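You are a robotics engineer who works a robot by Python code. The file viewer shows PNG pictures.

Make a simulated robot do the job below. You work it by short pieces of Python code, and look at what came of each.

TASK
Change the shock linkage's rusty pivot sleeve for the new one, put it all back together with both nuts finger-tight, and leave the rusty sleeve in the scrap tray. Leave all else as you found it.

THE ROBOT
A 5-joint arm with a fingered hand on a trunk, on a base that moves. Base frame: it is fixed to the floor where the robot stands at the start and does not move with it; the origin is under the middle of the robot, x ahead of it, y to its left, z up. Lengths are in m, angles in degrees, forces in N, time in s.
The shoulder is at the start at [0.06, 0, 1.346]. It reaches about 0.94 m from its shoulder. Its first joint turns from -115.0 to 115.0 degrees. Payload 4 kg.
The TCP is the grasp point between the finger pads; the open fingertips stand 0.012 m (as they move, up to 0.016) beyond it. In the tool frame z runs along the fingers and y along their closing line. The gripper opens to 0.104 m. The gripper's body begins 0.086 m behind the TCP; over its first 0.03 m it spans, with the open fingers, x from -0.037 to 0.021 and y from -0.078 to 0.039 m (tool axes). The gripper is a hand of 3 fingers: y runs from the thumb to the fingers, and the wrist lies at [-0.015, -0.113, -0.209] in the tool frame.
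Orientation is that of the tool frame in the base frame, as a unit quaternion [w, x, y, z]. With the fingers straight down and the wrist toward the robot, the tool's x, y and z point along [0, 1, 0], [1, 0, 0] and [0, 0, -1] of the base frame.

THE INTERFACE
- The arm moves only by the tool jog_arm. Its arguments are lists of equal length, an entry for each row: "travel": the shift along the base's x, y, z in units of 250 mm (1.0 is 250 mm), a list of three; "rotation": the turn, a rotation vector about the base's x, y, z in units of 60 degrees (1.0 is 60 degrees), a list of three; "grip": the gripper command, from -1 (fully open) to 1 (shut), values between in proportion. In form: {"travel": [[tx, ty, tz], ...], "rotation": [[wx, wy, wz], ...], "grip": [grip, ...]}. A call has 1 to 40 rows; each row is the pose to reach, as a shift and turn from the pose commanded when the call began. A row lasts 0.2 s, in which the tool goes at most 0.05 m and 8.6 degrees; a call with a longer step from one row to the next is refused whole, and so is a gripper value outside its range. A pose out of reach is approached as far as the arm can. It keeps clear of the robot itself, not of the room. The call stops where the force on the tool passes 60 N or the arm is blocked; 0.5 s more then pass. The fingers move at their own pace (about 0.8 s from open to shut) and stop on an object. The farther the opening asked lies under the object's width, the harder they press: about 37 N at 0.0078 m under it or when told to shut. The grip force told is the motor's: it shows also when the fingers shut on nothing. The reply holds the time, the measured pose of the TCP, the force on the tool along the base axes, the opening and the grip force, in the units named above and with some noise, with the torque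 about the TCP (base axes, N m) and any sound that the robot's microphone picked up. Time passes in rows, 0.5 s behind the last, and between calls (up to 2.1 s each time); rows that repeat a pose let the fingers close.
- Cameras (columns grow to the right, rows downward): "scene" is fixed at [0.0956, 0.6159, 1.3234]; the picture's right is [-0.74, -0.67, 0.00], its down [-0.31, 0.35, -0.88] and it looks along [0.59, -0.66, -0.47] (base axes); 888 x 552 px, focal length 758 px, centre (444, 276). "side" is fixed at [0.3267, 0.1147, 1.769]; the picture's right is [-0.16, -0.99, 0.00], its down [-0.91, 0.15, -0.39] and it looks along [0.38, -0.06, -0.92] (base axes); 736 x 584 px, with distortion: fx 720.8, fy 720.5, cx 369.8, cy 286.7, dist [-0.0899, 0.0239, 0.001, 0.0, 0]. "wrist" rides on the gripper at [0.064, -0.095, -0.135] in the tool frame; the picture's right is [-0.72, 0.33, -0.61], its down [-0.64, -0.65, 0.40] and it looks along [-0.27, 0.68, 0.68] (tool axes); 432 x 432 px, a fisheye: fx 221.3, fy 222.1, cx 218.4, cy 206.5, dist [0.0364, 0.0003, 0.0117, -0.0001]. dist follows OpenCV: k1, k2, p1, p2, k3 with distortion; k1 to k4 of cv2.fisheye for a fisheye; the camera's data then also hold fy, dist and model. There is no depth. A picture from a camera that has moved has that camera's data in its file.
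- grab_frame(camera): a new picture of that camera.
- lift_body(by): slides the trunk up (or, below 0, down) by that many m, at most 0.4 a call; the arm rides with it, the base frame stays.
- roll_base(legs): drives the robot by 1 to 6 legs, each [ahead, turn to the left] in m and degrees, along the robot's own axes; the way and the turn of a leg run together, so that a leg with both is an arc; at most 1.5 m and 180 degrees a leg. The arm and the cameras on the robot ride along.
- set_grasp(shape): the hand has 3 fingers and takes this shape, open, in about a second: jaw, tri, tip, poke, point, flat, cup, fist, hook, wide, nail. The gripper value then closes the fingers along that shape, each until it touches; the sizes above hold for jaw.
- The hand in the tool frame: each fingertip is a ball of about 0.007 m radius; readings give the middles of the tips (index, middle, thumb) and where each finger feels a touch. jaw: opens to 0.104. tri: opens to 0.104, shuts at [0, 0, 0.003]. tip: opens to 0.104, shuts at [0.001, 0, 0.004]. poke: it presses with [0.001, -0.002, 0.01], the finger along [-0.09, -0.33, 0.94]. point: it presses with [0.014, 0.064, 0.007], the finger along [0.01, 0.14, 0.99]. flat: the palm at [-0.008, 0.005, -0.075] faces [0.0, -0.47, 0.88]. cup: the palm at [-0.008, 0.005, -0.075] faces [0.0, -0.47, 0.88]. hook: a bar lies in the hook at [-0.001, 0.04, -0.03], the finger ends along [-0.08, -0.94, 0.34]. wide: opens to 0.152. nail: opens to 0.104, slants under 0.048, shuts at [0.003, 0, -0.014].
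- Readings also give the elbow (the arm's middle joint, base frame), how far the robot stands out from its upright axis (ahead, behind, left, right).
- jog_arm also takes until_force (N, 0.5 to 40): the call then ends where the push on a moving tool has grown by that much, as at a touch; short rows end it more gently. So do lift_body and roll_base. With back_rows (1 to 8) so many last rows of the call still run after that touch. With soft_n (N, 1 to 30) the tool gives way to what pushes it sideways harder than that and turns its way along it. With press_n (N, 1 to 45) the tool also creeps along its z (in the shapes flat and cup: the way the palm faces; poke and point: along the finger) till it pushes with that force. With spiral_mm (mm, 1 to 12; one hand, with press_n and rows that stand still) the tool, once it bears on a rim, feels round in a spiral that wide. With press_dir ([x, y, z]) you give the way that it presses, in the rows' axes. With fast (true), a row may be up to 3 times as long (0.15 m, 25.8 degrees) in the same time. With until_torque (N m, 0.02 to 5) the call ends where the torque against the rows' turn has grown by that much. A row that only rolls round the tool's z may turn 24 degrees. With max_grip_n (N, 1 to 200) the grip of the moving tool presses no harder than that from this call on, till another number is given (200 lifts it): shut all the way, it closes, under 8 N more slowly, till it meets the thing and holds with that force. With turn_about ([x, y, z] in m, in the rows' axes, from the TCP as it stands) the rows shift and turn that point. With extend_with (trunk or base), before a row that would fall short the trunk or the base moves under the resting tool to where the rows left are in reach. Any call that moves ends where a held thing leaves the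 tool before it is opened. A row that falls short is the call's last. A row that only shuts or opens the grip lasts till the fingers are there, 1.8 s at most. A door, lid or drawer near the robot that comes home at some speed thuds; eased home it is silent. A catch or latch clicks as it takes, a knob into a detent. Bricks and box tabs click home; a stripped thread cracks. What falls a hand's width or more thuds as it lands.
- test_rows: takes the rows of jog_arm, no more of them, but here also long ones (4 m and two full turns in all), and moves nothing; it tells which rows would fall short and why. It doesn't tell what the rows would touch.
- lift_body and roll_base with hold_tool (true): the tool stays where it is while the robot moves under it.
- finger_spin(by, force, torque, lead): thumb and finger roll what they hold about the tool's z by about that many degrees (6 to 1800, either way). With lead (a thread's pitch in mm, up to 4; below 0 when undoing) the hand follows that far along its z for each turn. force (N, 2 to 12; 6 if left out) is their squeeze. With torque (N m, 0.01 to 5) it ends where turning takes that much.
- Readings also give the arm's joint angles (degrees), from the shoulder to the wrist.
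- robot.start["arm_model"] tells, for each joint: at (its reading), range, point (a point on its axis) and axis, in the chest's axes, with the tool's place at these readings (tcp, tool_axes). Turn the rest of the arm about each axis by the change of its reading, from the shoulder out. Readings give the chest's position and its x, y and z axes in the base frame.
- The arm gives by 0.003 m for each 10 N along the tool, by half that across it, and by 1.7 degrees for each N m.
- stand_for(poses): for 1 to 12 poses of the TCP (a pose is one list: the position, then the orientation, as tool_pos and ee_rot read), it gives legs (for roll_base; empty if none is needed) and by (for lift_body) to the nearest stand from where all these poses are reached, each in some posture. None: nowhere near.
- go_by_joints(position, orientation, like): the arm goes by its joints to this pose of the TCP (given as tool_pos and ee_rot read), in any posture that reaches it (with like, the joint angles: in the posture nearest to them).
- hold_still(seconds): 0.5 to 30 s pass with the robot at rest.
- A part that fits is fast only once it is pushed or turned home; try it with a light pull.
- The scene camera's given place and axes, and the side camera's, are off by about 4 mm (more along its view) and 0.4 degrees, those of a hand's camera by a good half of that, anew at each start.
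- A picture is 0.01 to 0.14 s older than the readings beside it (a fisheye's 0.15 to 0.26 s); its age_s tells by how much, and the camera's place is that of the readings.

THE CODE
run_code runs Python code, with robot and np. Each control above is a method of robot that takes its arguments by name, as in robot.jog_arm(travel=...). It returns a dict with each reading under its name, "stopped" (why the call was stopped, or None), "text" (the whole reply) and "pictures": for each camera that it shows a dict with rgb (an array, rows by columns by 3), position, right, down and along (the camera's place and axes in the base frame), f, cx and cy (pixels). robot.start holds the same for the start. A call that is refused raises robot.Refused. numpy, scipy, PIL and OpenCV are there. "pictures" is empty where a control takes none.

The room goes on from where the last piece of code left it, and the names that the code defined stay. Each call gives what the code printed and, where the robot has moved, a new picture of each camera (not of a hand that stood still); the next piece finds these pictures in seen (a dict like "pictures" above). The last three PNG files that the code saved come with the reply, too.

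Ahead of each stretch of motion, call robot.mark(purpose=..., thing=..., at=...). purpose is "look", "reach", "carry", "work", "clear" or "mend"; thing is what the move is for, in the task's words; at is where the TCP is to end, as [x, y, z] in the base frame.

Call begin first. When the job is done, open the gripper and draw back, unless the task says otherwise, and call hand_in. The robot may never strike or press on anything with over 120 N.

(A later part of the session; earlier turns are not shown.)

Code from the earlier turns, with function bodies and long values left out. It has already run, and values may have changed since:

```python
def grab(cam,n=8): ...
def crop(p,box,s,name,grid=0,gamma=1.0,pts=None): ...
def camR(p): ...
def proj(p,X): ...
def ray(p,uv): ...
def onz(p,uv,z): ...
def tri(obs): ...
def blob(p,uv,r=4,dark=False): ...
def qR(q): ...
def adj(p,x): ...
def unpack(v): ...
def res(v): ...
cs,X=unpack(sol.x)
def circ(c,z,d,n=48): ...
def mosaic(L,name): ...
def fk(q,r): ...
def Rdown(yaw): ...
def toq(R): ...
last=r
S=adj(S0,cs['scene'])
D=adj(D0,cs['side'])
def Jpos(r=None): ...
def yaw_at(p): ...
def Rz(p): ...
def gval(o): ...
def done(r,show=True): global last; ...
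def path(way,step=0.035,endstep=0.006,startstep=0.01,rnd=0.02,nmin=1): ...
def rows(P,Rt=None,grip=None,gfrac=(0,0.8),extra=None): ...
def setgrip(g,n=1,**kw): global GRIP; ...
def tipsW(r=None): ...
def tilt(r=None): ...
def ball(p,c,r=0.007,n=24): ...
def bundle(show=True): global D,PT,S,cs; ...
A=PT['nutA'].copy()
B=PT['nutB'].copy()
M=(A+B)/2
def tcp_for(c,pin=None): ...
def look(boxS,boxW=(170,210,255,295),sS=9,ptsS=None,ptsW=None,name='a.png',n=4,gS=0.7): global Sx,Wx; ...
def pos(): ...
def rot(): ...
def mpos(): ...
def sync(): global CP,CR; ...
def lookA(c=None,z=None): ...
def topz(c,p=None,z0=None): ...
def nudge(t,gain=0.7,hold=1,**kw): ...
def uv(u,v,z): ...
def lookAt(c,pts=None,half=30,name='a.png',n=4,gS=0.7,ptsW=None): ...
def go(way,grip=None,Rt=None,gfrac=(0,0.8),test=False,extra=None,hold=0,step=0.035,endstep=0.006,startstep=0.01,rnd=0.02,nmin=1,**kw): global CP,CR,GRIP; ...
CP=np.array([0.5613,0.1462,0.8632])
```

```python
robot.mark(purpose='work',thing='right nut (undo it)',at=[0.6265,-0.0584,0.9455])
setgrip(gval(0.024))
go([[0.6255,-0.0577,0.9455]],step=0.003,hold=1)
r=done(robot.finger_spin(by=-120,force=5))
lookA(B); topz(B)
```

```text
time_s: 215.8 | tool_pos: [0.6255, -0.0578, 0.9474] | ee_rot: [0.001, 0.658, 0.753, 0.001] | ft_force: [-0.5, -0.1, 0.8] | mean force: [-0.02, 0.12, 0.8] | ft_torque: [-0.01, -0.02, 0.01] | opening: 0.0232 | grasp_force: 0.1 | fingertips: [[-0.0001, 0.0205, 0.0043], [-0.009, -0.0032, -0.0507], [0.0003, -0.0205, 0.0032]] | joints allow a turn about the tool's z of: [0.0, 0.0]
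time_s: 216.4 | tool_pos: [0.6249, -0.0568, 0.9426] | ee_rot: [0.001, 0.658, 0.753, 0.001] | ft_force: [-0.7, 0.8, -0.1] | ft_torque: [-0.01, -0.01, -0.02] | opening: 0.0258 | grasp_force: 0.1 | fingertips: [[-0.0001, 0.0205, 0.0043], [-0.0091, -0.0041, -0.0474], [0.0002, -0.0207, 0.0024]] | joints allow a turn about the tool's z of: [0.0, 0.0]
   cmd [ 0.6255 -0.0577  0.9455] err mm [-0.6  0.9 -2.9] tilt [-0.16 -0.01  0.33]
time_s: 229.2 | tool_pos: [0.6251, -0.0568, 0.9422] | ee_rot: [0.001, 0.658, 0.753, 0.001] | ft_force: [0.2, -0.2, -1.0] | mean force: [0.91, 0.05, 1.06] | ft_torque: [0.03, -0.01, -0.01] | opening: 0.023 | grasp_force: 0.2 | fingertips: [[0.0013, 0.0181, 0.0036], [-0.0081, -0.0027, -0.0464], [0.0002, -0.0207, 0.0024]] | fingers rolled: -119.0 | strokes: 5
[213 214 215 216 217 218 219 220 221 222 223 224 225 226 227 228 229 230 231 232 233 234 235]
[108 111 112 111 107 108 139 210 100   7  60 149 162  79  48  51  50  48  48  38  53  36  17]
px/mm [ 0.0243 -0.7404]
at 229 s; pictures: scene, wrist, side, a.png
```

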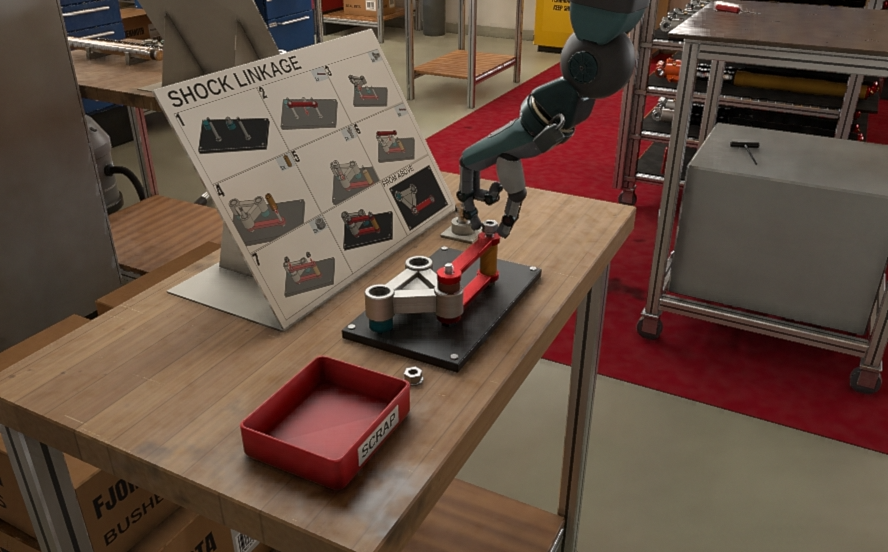

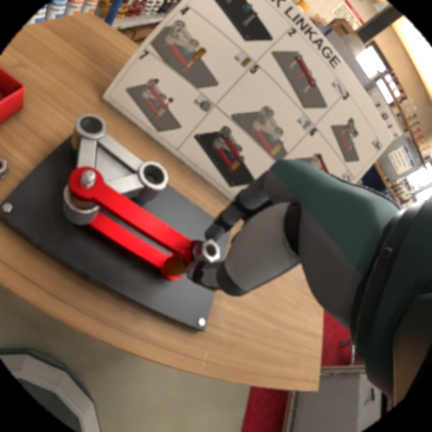

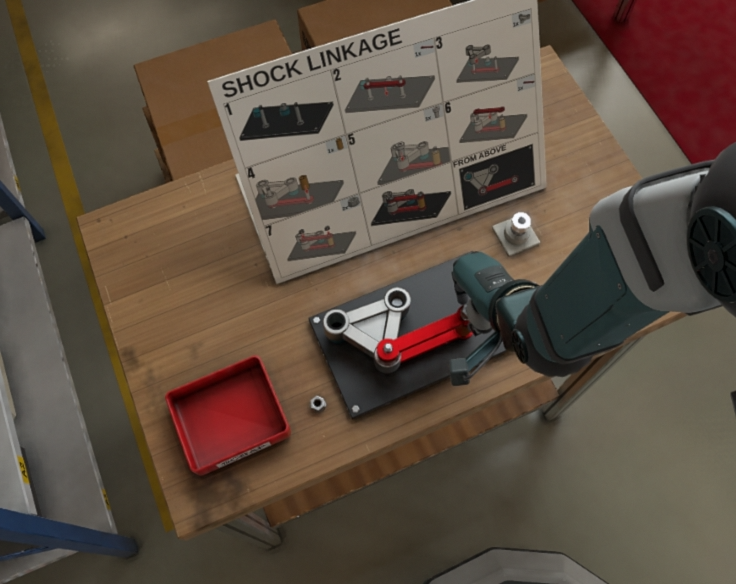

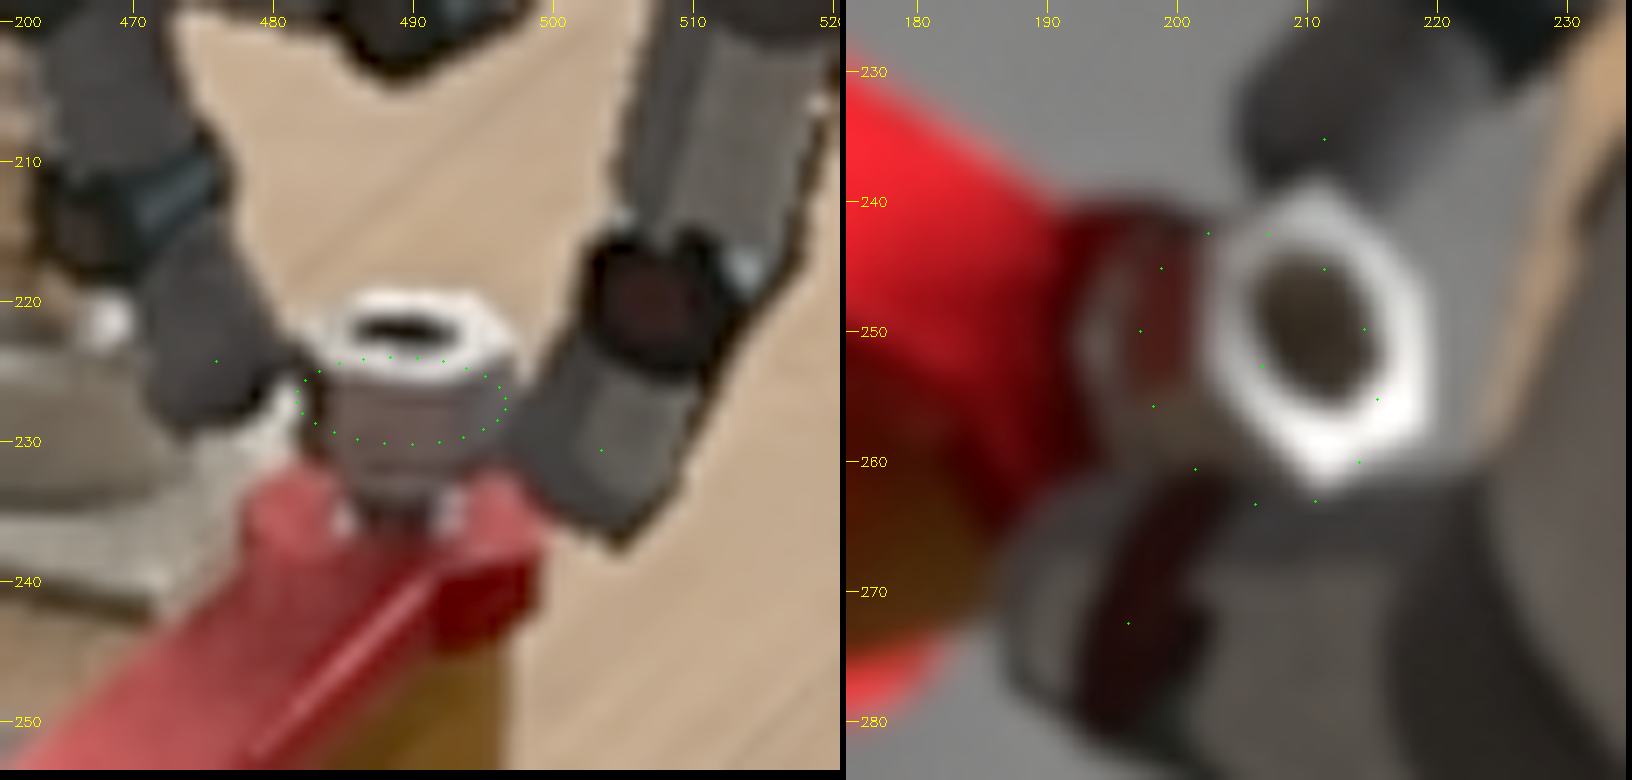

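```python
CP=np.array([0.6253,-0.0572,0.9427]); GRIP=gval(0.024)
go([[0.6262,-0.0580,0.9454]],step=0.003,hold=1)
setgrip(1.0,max_grip_n=4)
robot.mark(purpose='carry',thing='right nut (lift it off its stud)',at=[0.6265,-0.0584,0.957])
go([CP+[0,0,0.011]],step=0.003,endstep=0.003,startstep=0.002,until_force=3,hold=1)
lookA(B,z=0.955)
```

```text
time_s: 230.0 | tool_pos: [0.626, -0.0572, 0.9471] | ee_rot: [0.001, 0.658, 0.753, 0.001] | ft_force: [-0.2, -0.1, -0.2] | ft_torque: [-0.02, -0.01, -0.03] | opening: 0.0241 | grasp_force: 0.0 | fingertips: [[0.0004, 0.0197, 0.0034], [-0.0081, -0.0027, -0.0464], [0.0002, -0.0207, 0.0024]] | joints allow a turn about the tool's z of: [0.0, 0.0]
   cmd [ 0.6262 -0.058   0.9454] err mm [-0.2  0.8  1.7] tilt [-0.16 -0.01  0.26]
time_s: 231.3 | tool_pos: [0.6259, -0.0573, 0.9471] | ee_rot: [0.001, 0.658, 0.753, 0.001] | ft_force: [-0.4, -0.2, -0.2] | mean force: [0.17, -0.07, 0.11] | ft_torque: [-0.01, -0.03, 0.01] | opening: 0.0134 | grasp_force: 3.8 | fingertips: [[0.0002, 0.0129, 0.0042], [-0.0089, -0.003, -0.052], [0.0003, -0.0151, 0.0027]] | touch: [[0.001, 0.0082, 0.0034], -, [-0.0006, -0.0087, 0.0028]] | joints allow a turn about the tool's z of: [0.0, 0.0]
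time_s: 232.5 | tool_pos: [0.6274, -0.0577, 0.9563] | ee_rot: [0.001, 0.658, 0.753, 0.001] | ft_force: [0.0, 0.2, -0.3] | ft_torque: [0.03, 0.02, -0.01] | opening: 0.01 | grasp_force: 3.7 | fingertips: [[-0.0002, 0.0127, 0.004], [-0.0092, -0.0031, -0.0547], [0.0003, -0.0151, 0.0027]] | touch: [[0.0014, 0.0081, 0.0048], -, [-0.0012, -0.0091, 0.003]] | joints allow a turn about the tool's z of: [0.0, 0.0]
   cmd [ 0.6262 -0.058   0.9564] err mm [ 1.2  0.3 -0.1] tilt [-0.16 -0.01  0.18]
at 233 s; pictures: scene, wrist, side, a.png
```

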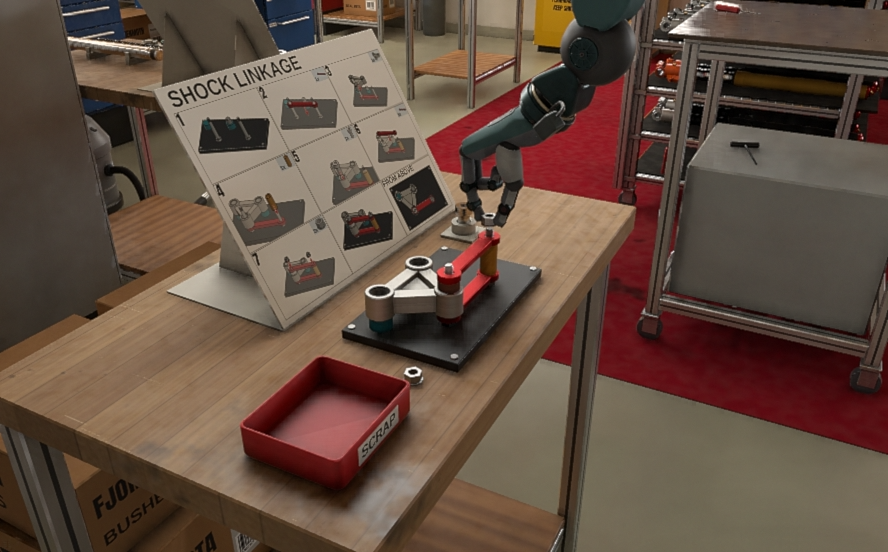

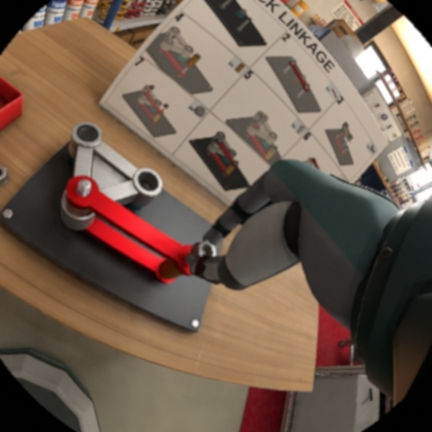

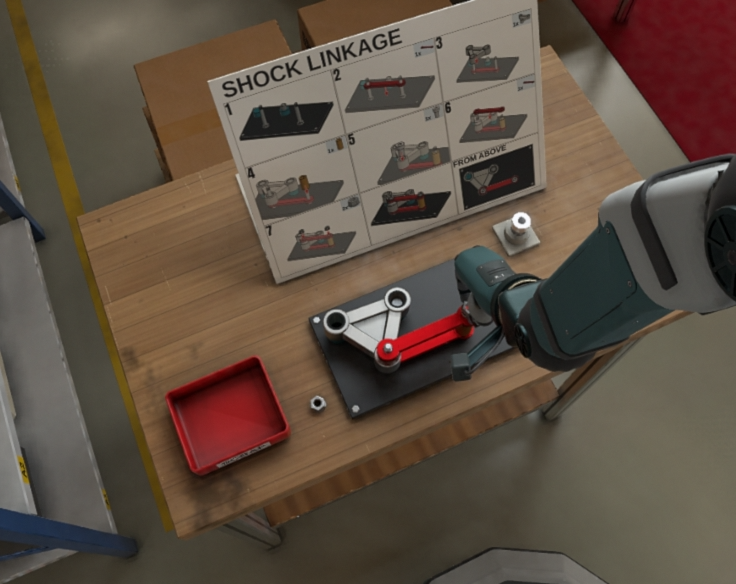

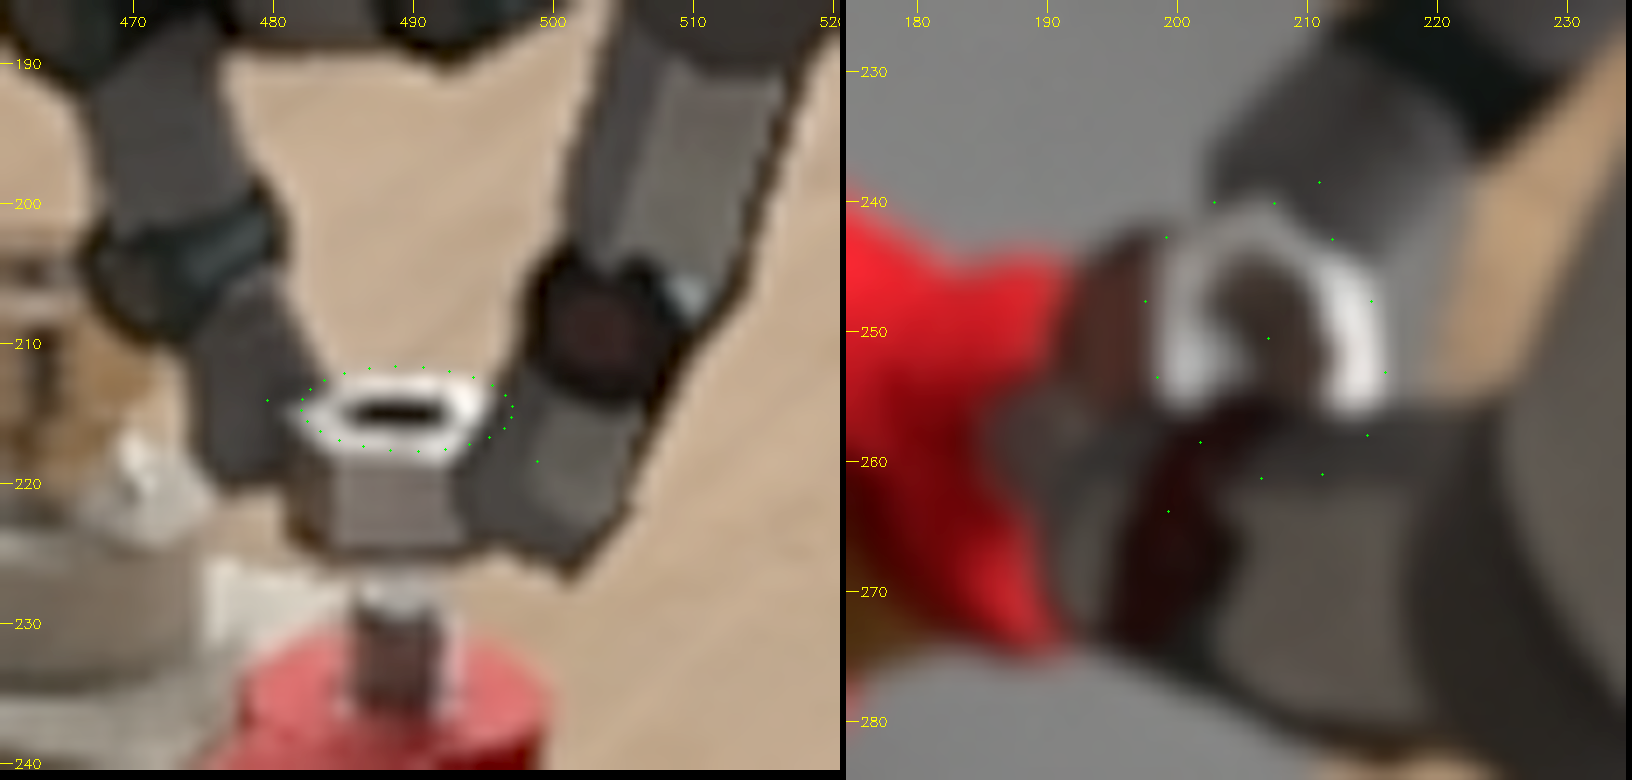

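```python
PB=uv(0.572,-0.315,0.863); print(PB)
robot.mark(purpose='carry',thing='right nut (set it on the bench)',at=PB.tolist())
go([uv(0.586,-0.245,0.962),uv(0.572,-0.315,0.935),uv(0.572,-0.315,0.869)],rnd=0.03,endstep=0.004)
go([CP-[0,0,0.010]],step=0.002,endstep=0.002,startstep=0.002,until_force=2)
lookAt(mpos(),np.vstack([tipsW(),circ(mpos(),mpos()[2],0.0185,12)]))
```

```text
[ 0.6329 -0.1606  0.863 ]
time_s: 234.7 | tool_pos: [0.635, -0.1611, 0.8695] | ee_rot: [0.0, 0.734, 0.679, 0.0] | ft_force: [0.3, -0.1, -0.2] | ft_torque: [-0.01, 0.01, 0.03] | opening: 0.01 | grasp_force: 3.9 | fingertips: [[-0.0002, 0.0127, 0.004], [-0.0092, -0.0031, -0.0547], [0.0003, -0.0151, 0.0027]] | touch: [[0.0013, 0.0076, 0.0032], -, [-0.0006, -0.0079, 0.003]] | joints allow a turn about the tool's z of: [0.0, 0.0]
   cmd [ 0.6329 -0.1606  0.869 ] err mm [ 2.1 -0.5  0.5] tilt [0.   0.   0.34]
time_s: 236.4 | tool_pos: [0.6342, -0.1606, 0.8643] | ee_rot: [0.0, 0.734, 0.679, 0.0] | ft_force: [0.3, 0.3, 0.4] | ft_torque: [-0.01, -0.02, 0.04] | opening: 0.0113 | grasp_force: 4.0 | fingertips: [[-0.0002, 0.0127, 0.004], [-0.0092, -0.0031, -0.0547], [0.0007, -0.0146, 0.0036]] | touch: [[0.0014, 0.0095, 0.0054], -, [-0.0002, -0.0093, 0.0028]] | joints allow a turn about the tool's z of: [0.0, 0.0] | stopped in row 6: the force on the tool changed by as much as was asked; the commanded pose now lies on the row's line, as far along as the tool got
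   cmd [ 0.6329 -0.1606  0.8643] err mm [1.3 0.  0. ] tilt [0.   0.   0.39]
at 236 s; pictures: scene, wrist, side, a.png
```

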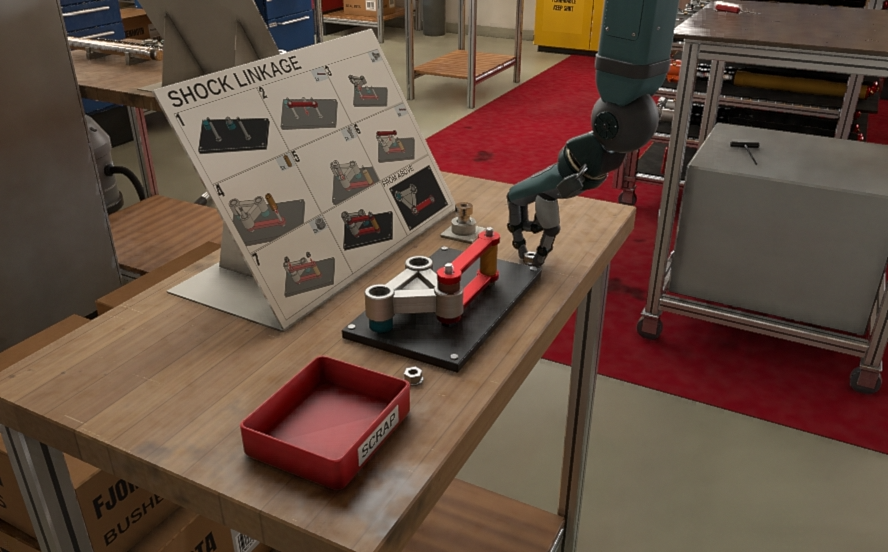

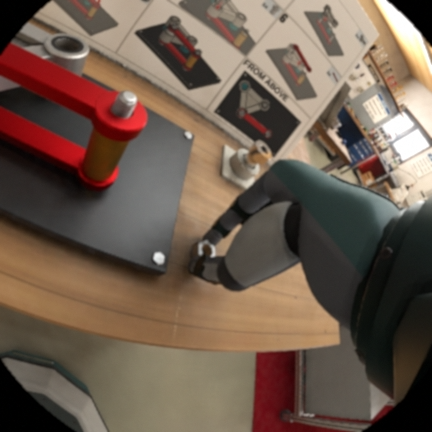

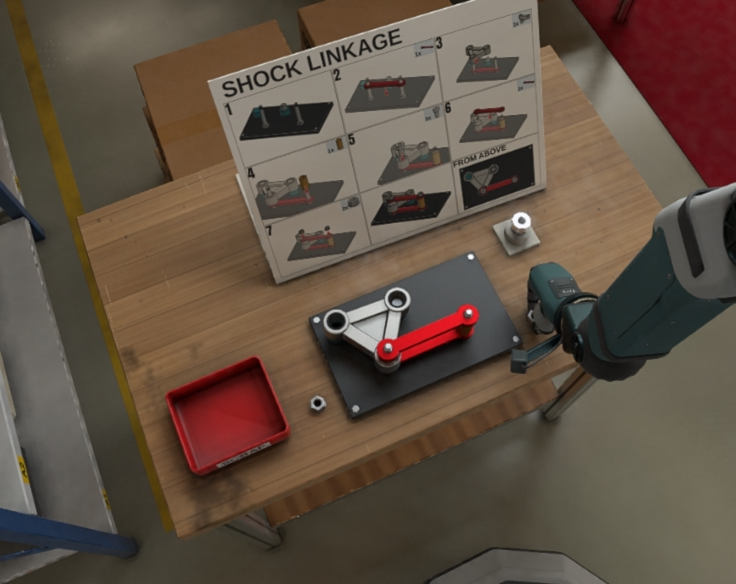

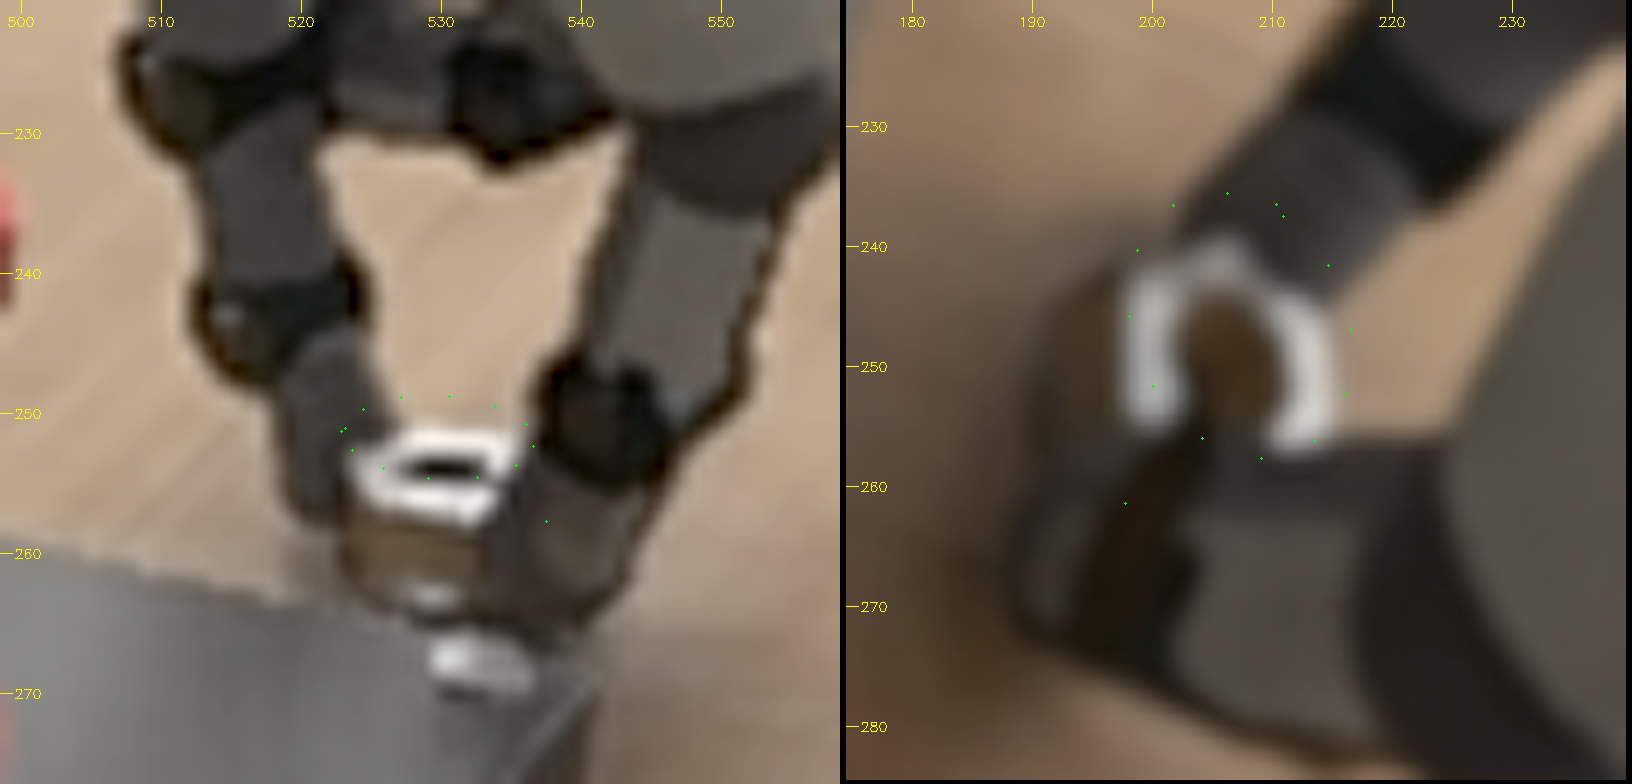

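```python
W4=grab('wrist',8); D4=grab('side',8); S4=grab('scene',8)
Wc=adj(W4,cs['wrist'])
def bar(z,w,c0=None,c1=None):
    c0=A if c0 is None else c0; c1=B if c1 is None else c1
    d=(c1-c0); d[2]=0; nrm=np.array([-d[1],d[0],0])/np.linalg.norm(d)
    return np.array([[*(c0+d*t+nrm*s*w/2)[:2],z] for t in np.linspace(0.1,0.9,25) for s in(-1,1)])
pts=np.vstack([circ(B,.9283,.027),circ(B,.9203,.027),circ(B,.937,.006,16),circ(B,.9283,.008,16),bar(.9283,.018),bar(.9203,.018),circ(A,.9283,.027),circ(A,.937,.006,16)])
crop(W4,(0,35,170,200),8,'a.png',grid=10,pts=proj(Wc,pts))
crop(D4,(365,295,490,380),12,'b.png',grid=10,gamma=0.9,pts=proj(D,pts))
crop(S4,(425,215,510,300),12,'c.png',grid=10,gamma=0.8,pts=proj(S,pts))
```

```text
at 236 s; pictures: a.png, b.png, c.png
```

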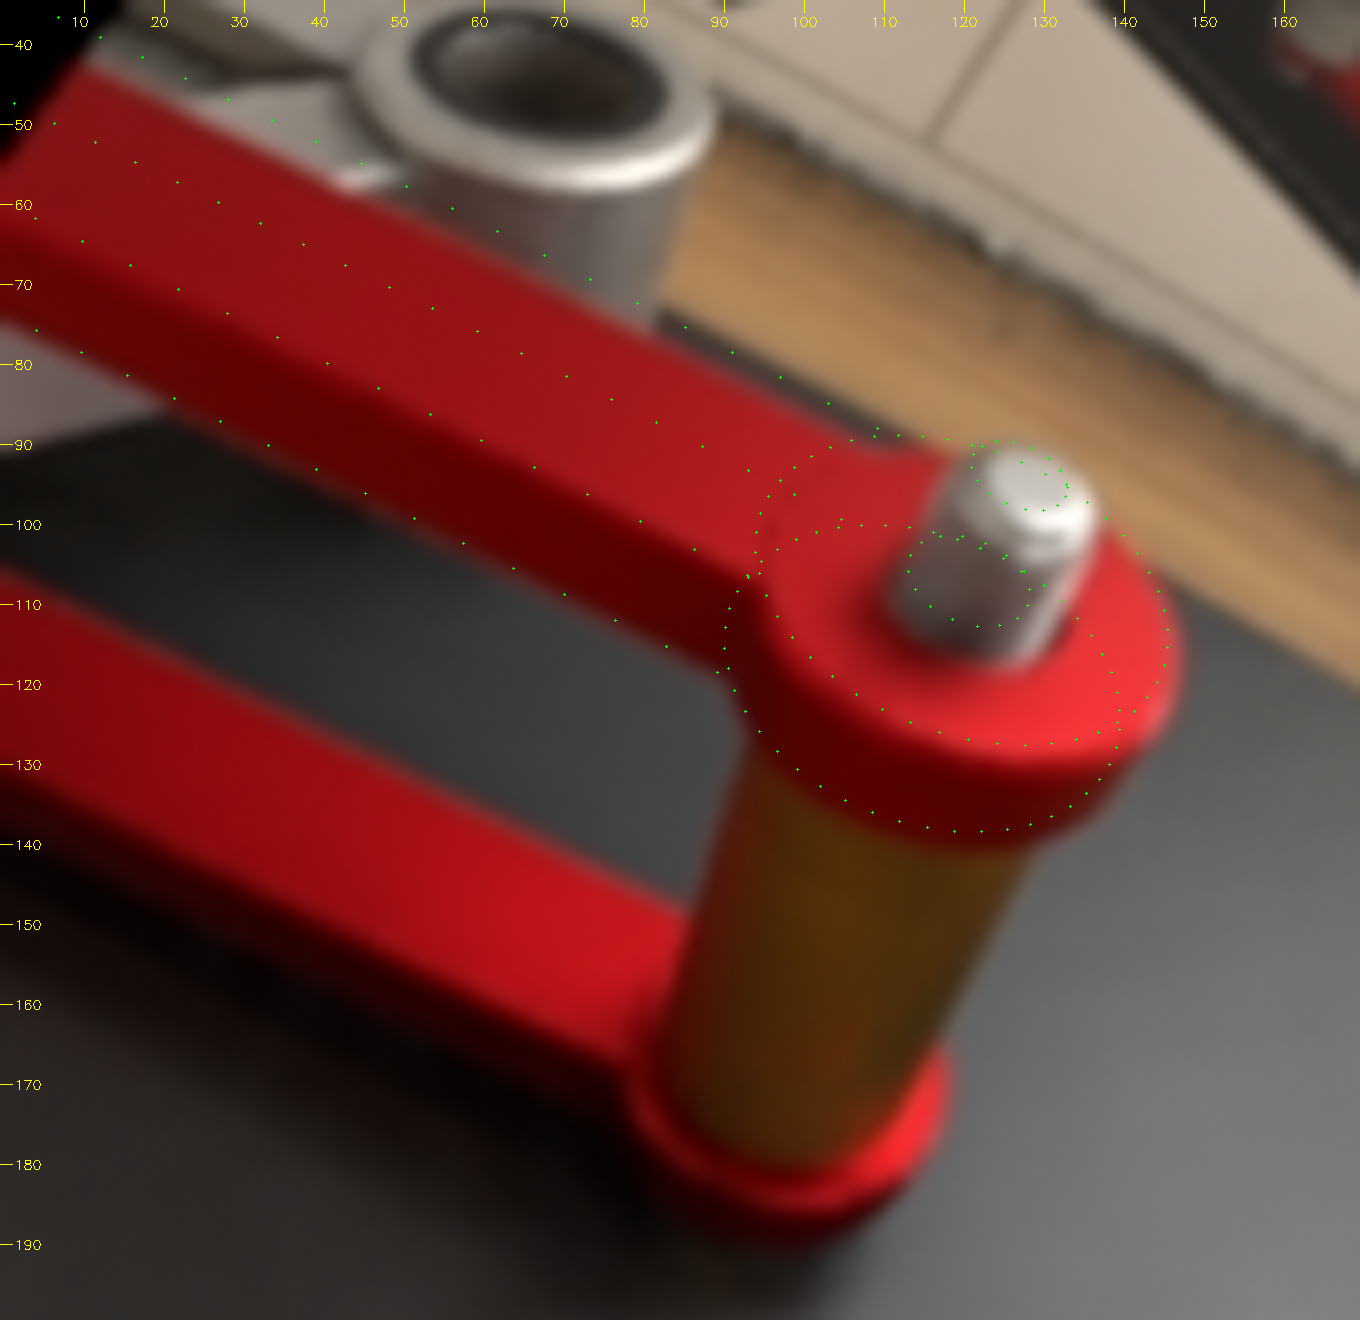

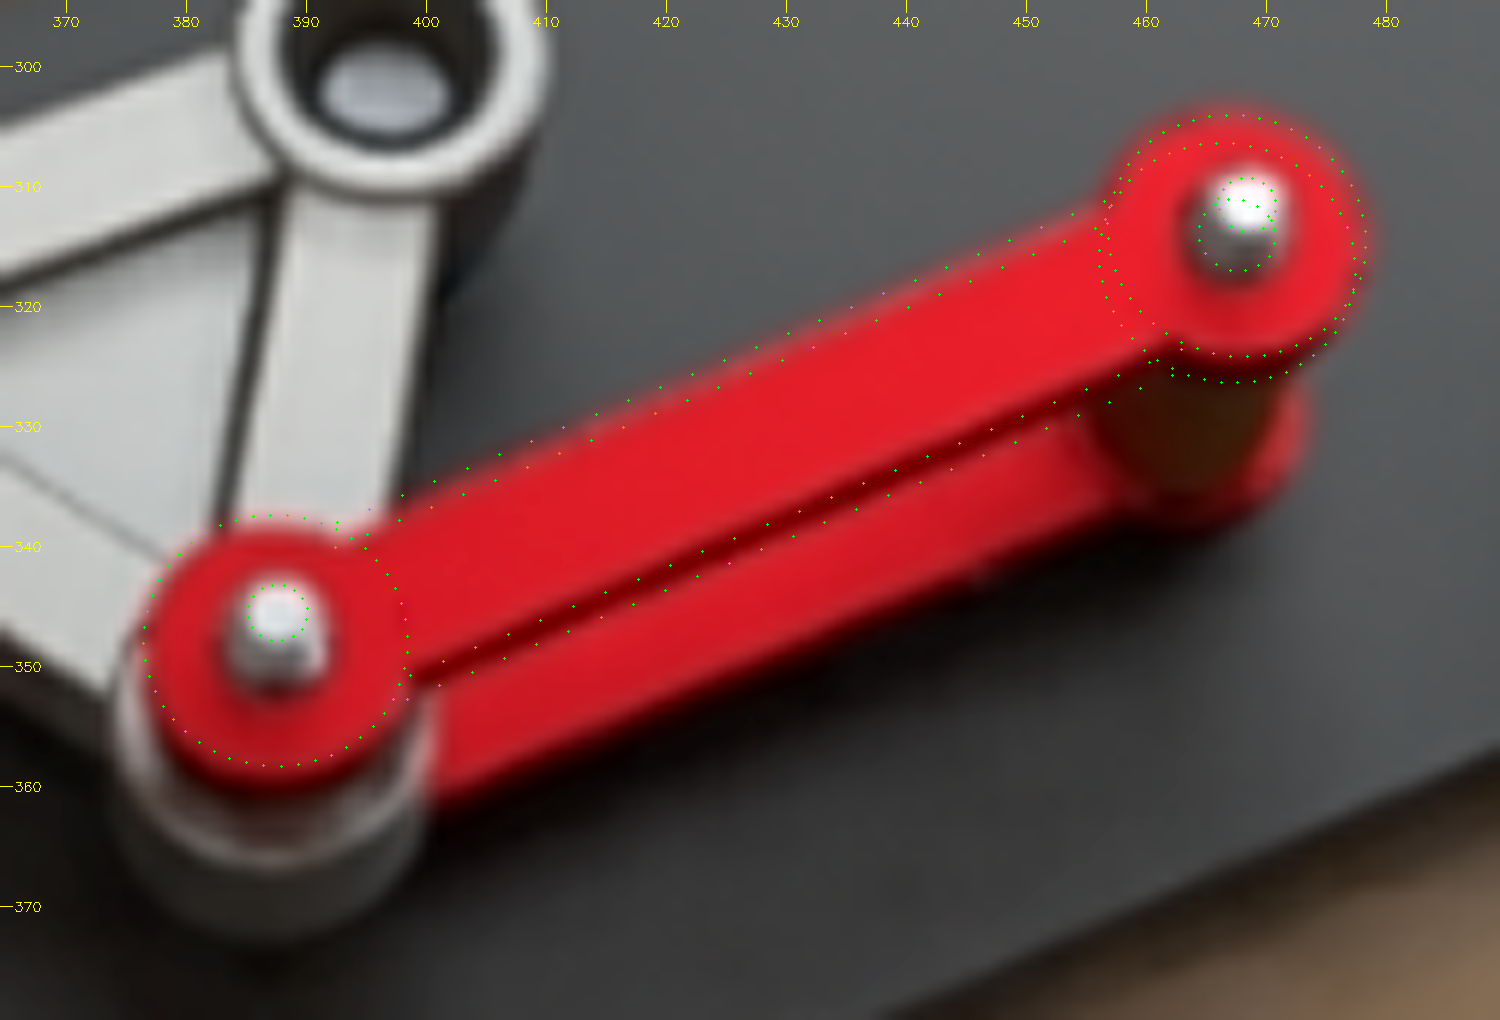

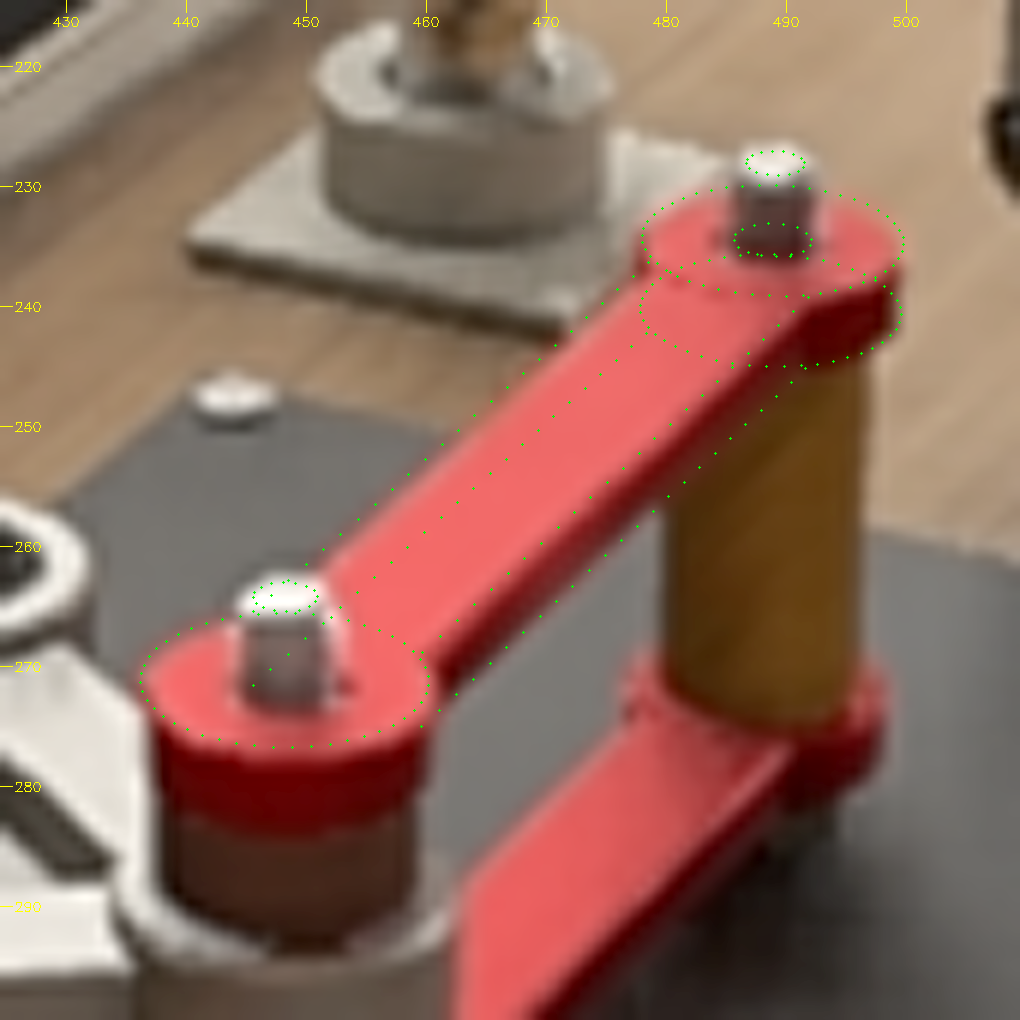

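```python
robot.mark(purpose='clear',thing='right nut (let go)',at=uv(0.575,-0.305,0.95).tolist())
setgrip(gval(0.028))
go([uv(0.572,-0.315,0.90),uv(0.577,-0.295,0.958)],rnd=0.03,endstep=0.012)
r=done(robot.set_grasp(shape='jaw')); GRIP=-1.0
tM=tcp_for([M[0],M[1],0.9243],np.array([0,-0.0008,0.0035])); print(tM)
robot.mark(purpose='reach',thing='upper link',at=tM.tolist())
go([[tM[0],tM[1],0.972],[tM[0],tM[1],0.948]],grip=gval(0.034),gfrac=(0,0.7),step=0.022,rnd=0.025,endstep=0.004,hold=3)
print(tipsW())
Sx=grab('scene',4); Wx=grab('wrist',4); Wc=adj(Wx,cs['wrist'])
pts=np.vstack([circ(B,.9283,.027,24),bar(.9283,.016),circ(A,.9283,.027,24),circ(A,.937,.006,8),circ(B,.937,.006,8),tipsW()])
c1=crop(Sx,(420,200,510,290),9,None,grid=10,gamma=0.7,pts=proj(S,pts)); c2=crop(Wx,(120,170,270,320),6,None,grid=10,pts=proj(Wc,pts)); mosaic([c1,c2],'a.png')
```

```text
time_s: 237.7 | tool_pos: [0.6343, -0.1607, 0.8641] | ee_rot: [0.0, 0.734, 0.679, 0.0] | ft_force: [0.4, -0.3, -0.6] | mean force: [0.19, -0.14, 0.47] | ft_torque: [0.0, 0.0, 0.02] | opening: 0.0295 | grasp_force: 0.0 | fingertips: [[-0.0004, 0.0219, 0.0036], [-0.0087, -0.005, -0.0492], [0.0001, -0.0218, 0.0029]] | joints allow a turn about the tool's z of: [0.0, 0.0]
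time_s: 239.1 | tool_pos: [0.6347, -0.1425, 0.9569] | ee_rot: [0.001, 0.721, 0.693, 0.002] | ft_force: [-0.7, -0.7, -0.1] | ft_torque: [0.01, -0.01, 0.0] | opening: 0.0292 | grasp_force: 0.1 | fingertips: [[-0.0004, 0.0219, 0.0036], [-0.0089, -0.0046, -0.0459], [0.0001, -0.0218, 0.0029]] | joints allow a turn about the tool's z of: [0.0, 0.0]
   cmd [ 0.6327 -0.14    0.958 ] err mm [ 2.  -2.5 -1.1] tilt [-0.24  0.09  0.3 ]
time_s: 240.0 | tool_pos: [0.6351, -0.1424, 0.9566] | ee_rot: [0.001, 0.721, 0.693, 0.002] | ft_force: [-0.5, -0.1, 0.5] | ft_torque: [-0.01, -0.03, 0.01] | opening: 0.0961 | grasp_force: 0.0 | fingertips: [[0.0052, 0.0581, 0.0025], [-0.0112, 0.0542, 0.0054], [-0.0002, -0.0586, 0.0018]]
[ 0.613  -0.0047  0.9278]
time_s: 242.6 | tool_pos: [0.6142, -0.0054, 0.948] | ee_rot: [0.001, 0.615, 0.788, 0.0] | ft_force: [0.1, -0.7, 0.1] | mean force: [-0.05, 0.23, 0.1] | ft_torque: [0.01, -0.01, 0.01] | opening: 0.035 | grasp_force: 0.1 | fingertips: [[0.0059, 0.0233, 0.0029], [-0.0109, 0.0232, 0.004], [-0.0004, -0.0251, 0.0025]] | joints allow a turn about the tool's z of: [0.0, 0.0]
   cmd [ 0.613  -0.0047  0.948 ] err mm [ 1.2 -0.7  0. ] tilt [-0.07 -0.09  0.07]
[[ 0.6354  0.006   0.9451]
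 [ 0.6394 -0.0103  0.944 ]
 [ 0.59   -0.0119  0.9455]]
at 243 s; pictures: scene, wrist, side, a.png
```

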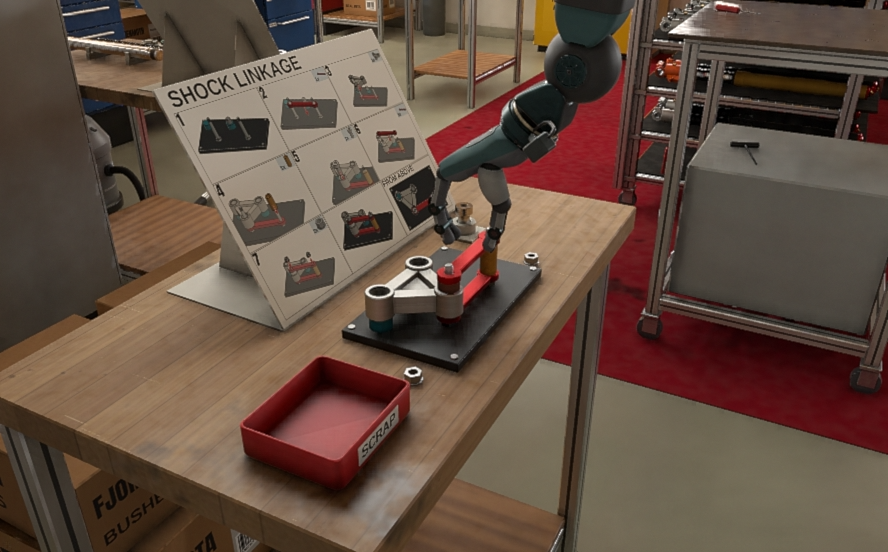

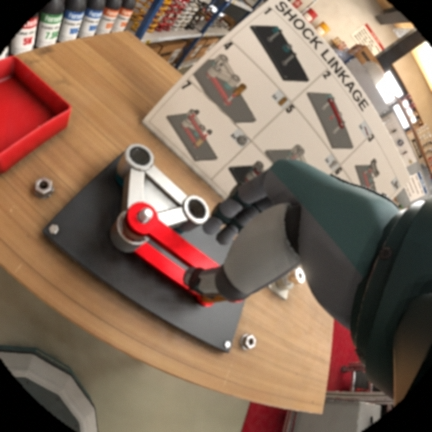

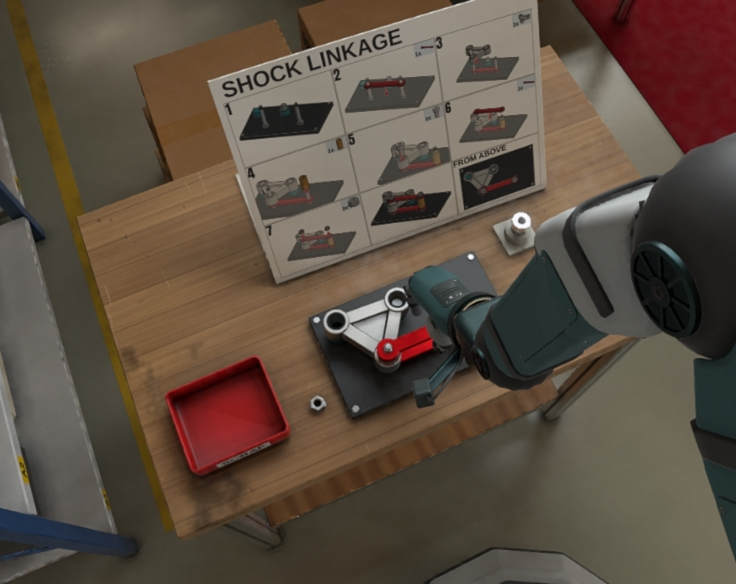

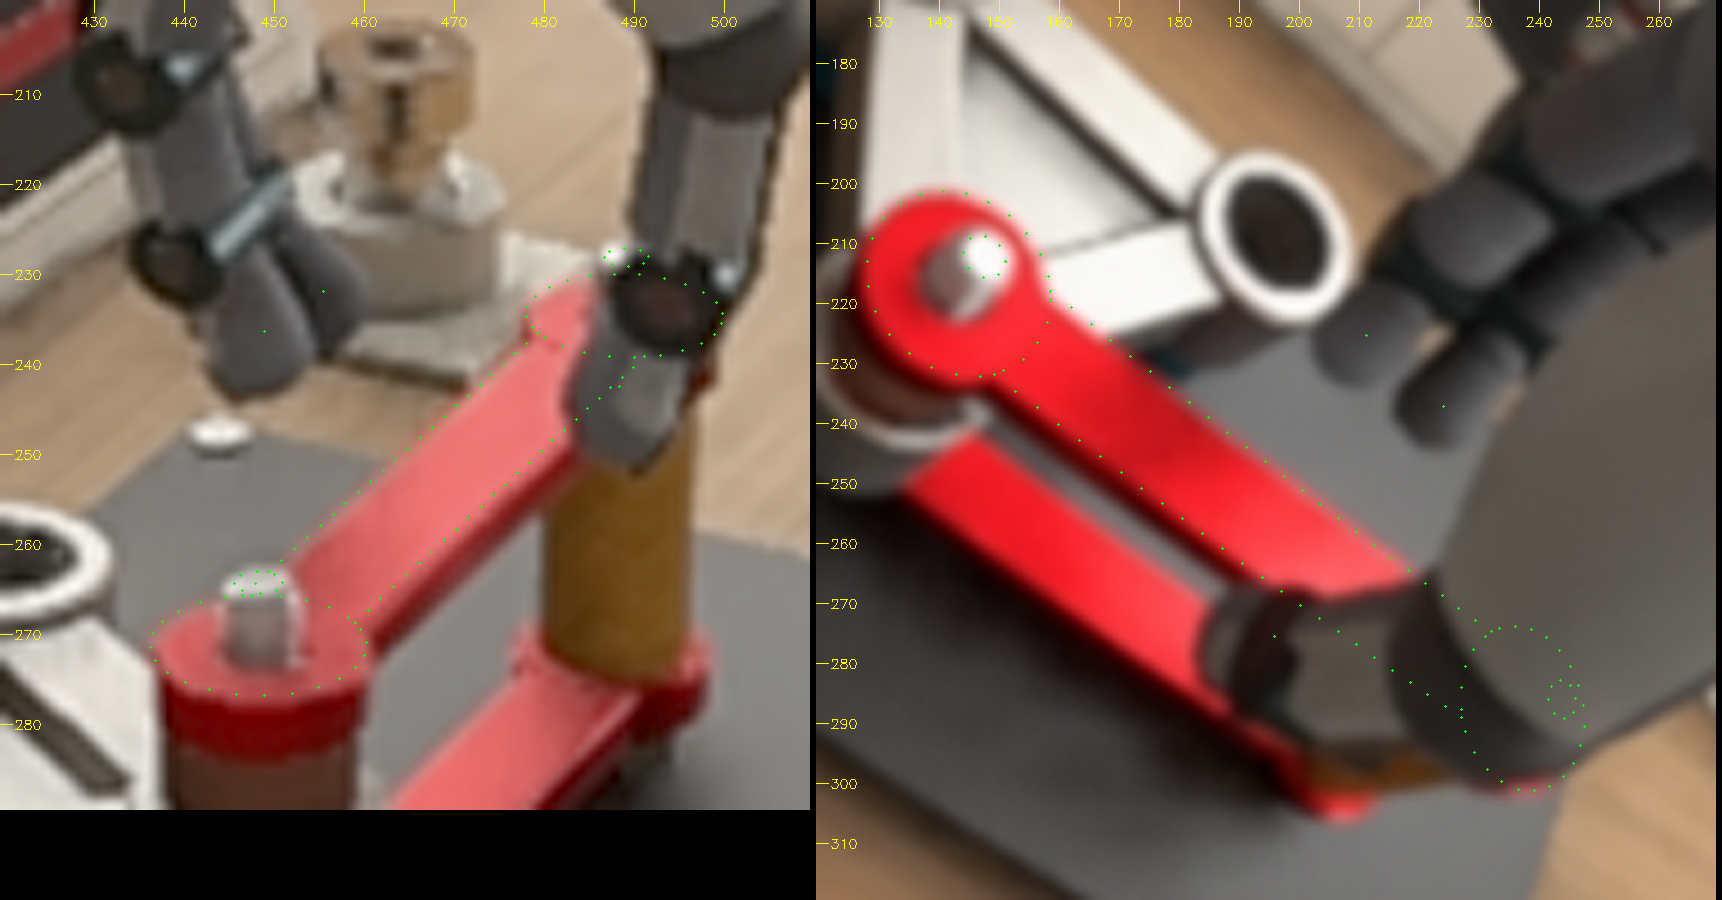

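```python
CP=CP+np.array([0.0012,-0.0007,0])
go([tM],step=0.008,endstep=0.003,hold=1)
setgrip(1.0,max_grip_n=10)
rL0=last; SL0=grab('scene',4); WL0=grab('wrist',4)
robot.mark(purpose='carry',thing='upper link (lift it off the studs)',at=[float(tM[0]),float(tM[1]),0.953])
go([CP+[0,0,0.025]],step=0.004,endstep=0.004,startstep=0.002,until_force=8,hold=2)
def linkpts(c,ang,z):
    d=np.array([-np.sin(ang),np.cos(ang),0])*0.055; a=np.array(c)+d; b=np.array(c)-d
    return np.vstack([circ(a,z,.027,24),circ(b,z,.027,24),bar(z,.016,a,b),circ(a,z,.011,12),circ(b,z,.011,12)])
Sx=grab('scene',4); Wx=grab('wrist',4); Dx=grab('side',4); Wc=adj(Wx,cs['wrist'])
dz=mpos()-np.array(rL0['tool_pos']); pts=linkpts(M+dz,np.radians(14.53),.9283+dz[2])
c1=crop(Sx,(420,195,510,290),9,None,grid=10,gamma=0.7,pts=proj(S,pts)); c2=crop(Wx,(120,170,280,330),6,None,grid=10,pts=proj(Wc,pts)); mosaic([c1,c2],'a.png')
```

```text
time_s: 243.7 | tool_pos: [0.6105, -0.0049, 0.9257] | ee_rot: [0.0, 0.615, 0.789, 0.0] | ft_force: [0.3, -0.4, 0.6] | ft_torque: [-0.01, -0.01, 0.01] | opening: 0.035 | grasp_force: 0.1 | fingertips: [[0.0055, 0.0243, 0.0038], [-0.0109, 0.0232, 0.004], [-0.0004, -0.0251, 0.0025]] | joints allow a turn about the tool's z of: [0.0, 0.0]
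   cmd [ 0.613  -0.0047  0.9278] err mm [-2.5 -0.2 -2.1] tilt [0.   0.   0.17]
time_s: 245.3 | tool_pos: [0.6109, -0.0047, 0.9257] | ee_rot: [0.0, 0.615, 0.789, 0.0] | ft_force: [2.4, 0.7, -0.1] | mean force: [0.97, 0.26, 0.07] | ft_torque: [0.02, -0.02, 0.04] | opening: 0.0139 | grasp_force: 10.3 | fingertips: [[0.0065, 0.0132, 0.0043], [-0.011, 0.0138, 0.0039], [-0.0007, -0.0145, 0.0023]] | touch: [[0.0057, 0.0081, 0.0043], [-0.0112, 0.0088, 0.0043], [0.0009, -0.0085, 0.0035]] | joints allow a turn about the tool's z of: [0.0, 0.0]
time_s: 247.3 | tool_pos: [0.6127, -0.0046, 0.9492] | ee_rot: [0.0, 0.615, 0.789, 0.0] | ft_force: [-0.6, -0.1, -0.5] | mean force: [-0.01, 0.31, -0.53] | ft_torque: [0.01, 0.01, 0.01] | opening: 0.0138 | grasp_force: 9.5 | fingertips: [[0.0065, 0.0132, 0.0043], [-0.0112, 0.0132, 0.0036], [0.0004, -0.0135, 0.0023]] | touch: [[0.0067, 0.008, 0.0047], [-0.0114, 0.008, 0.0035], [-0.0004, -0.0088, 0.0031]] | joints allow a turn about the tool's z of: [0.0, 0.0]
   cmd [ 0.613  -0.0047  0.9528] err mm [-0.3  0.1 -3.6] tilt [0.   0.   0.14]
at 247 s; pictures: scene, wrist, side, a.png
```

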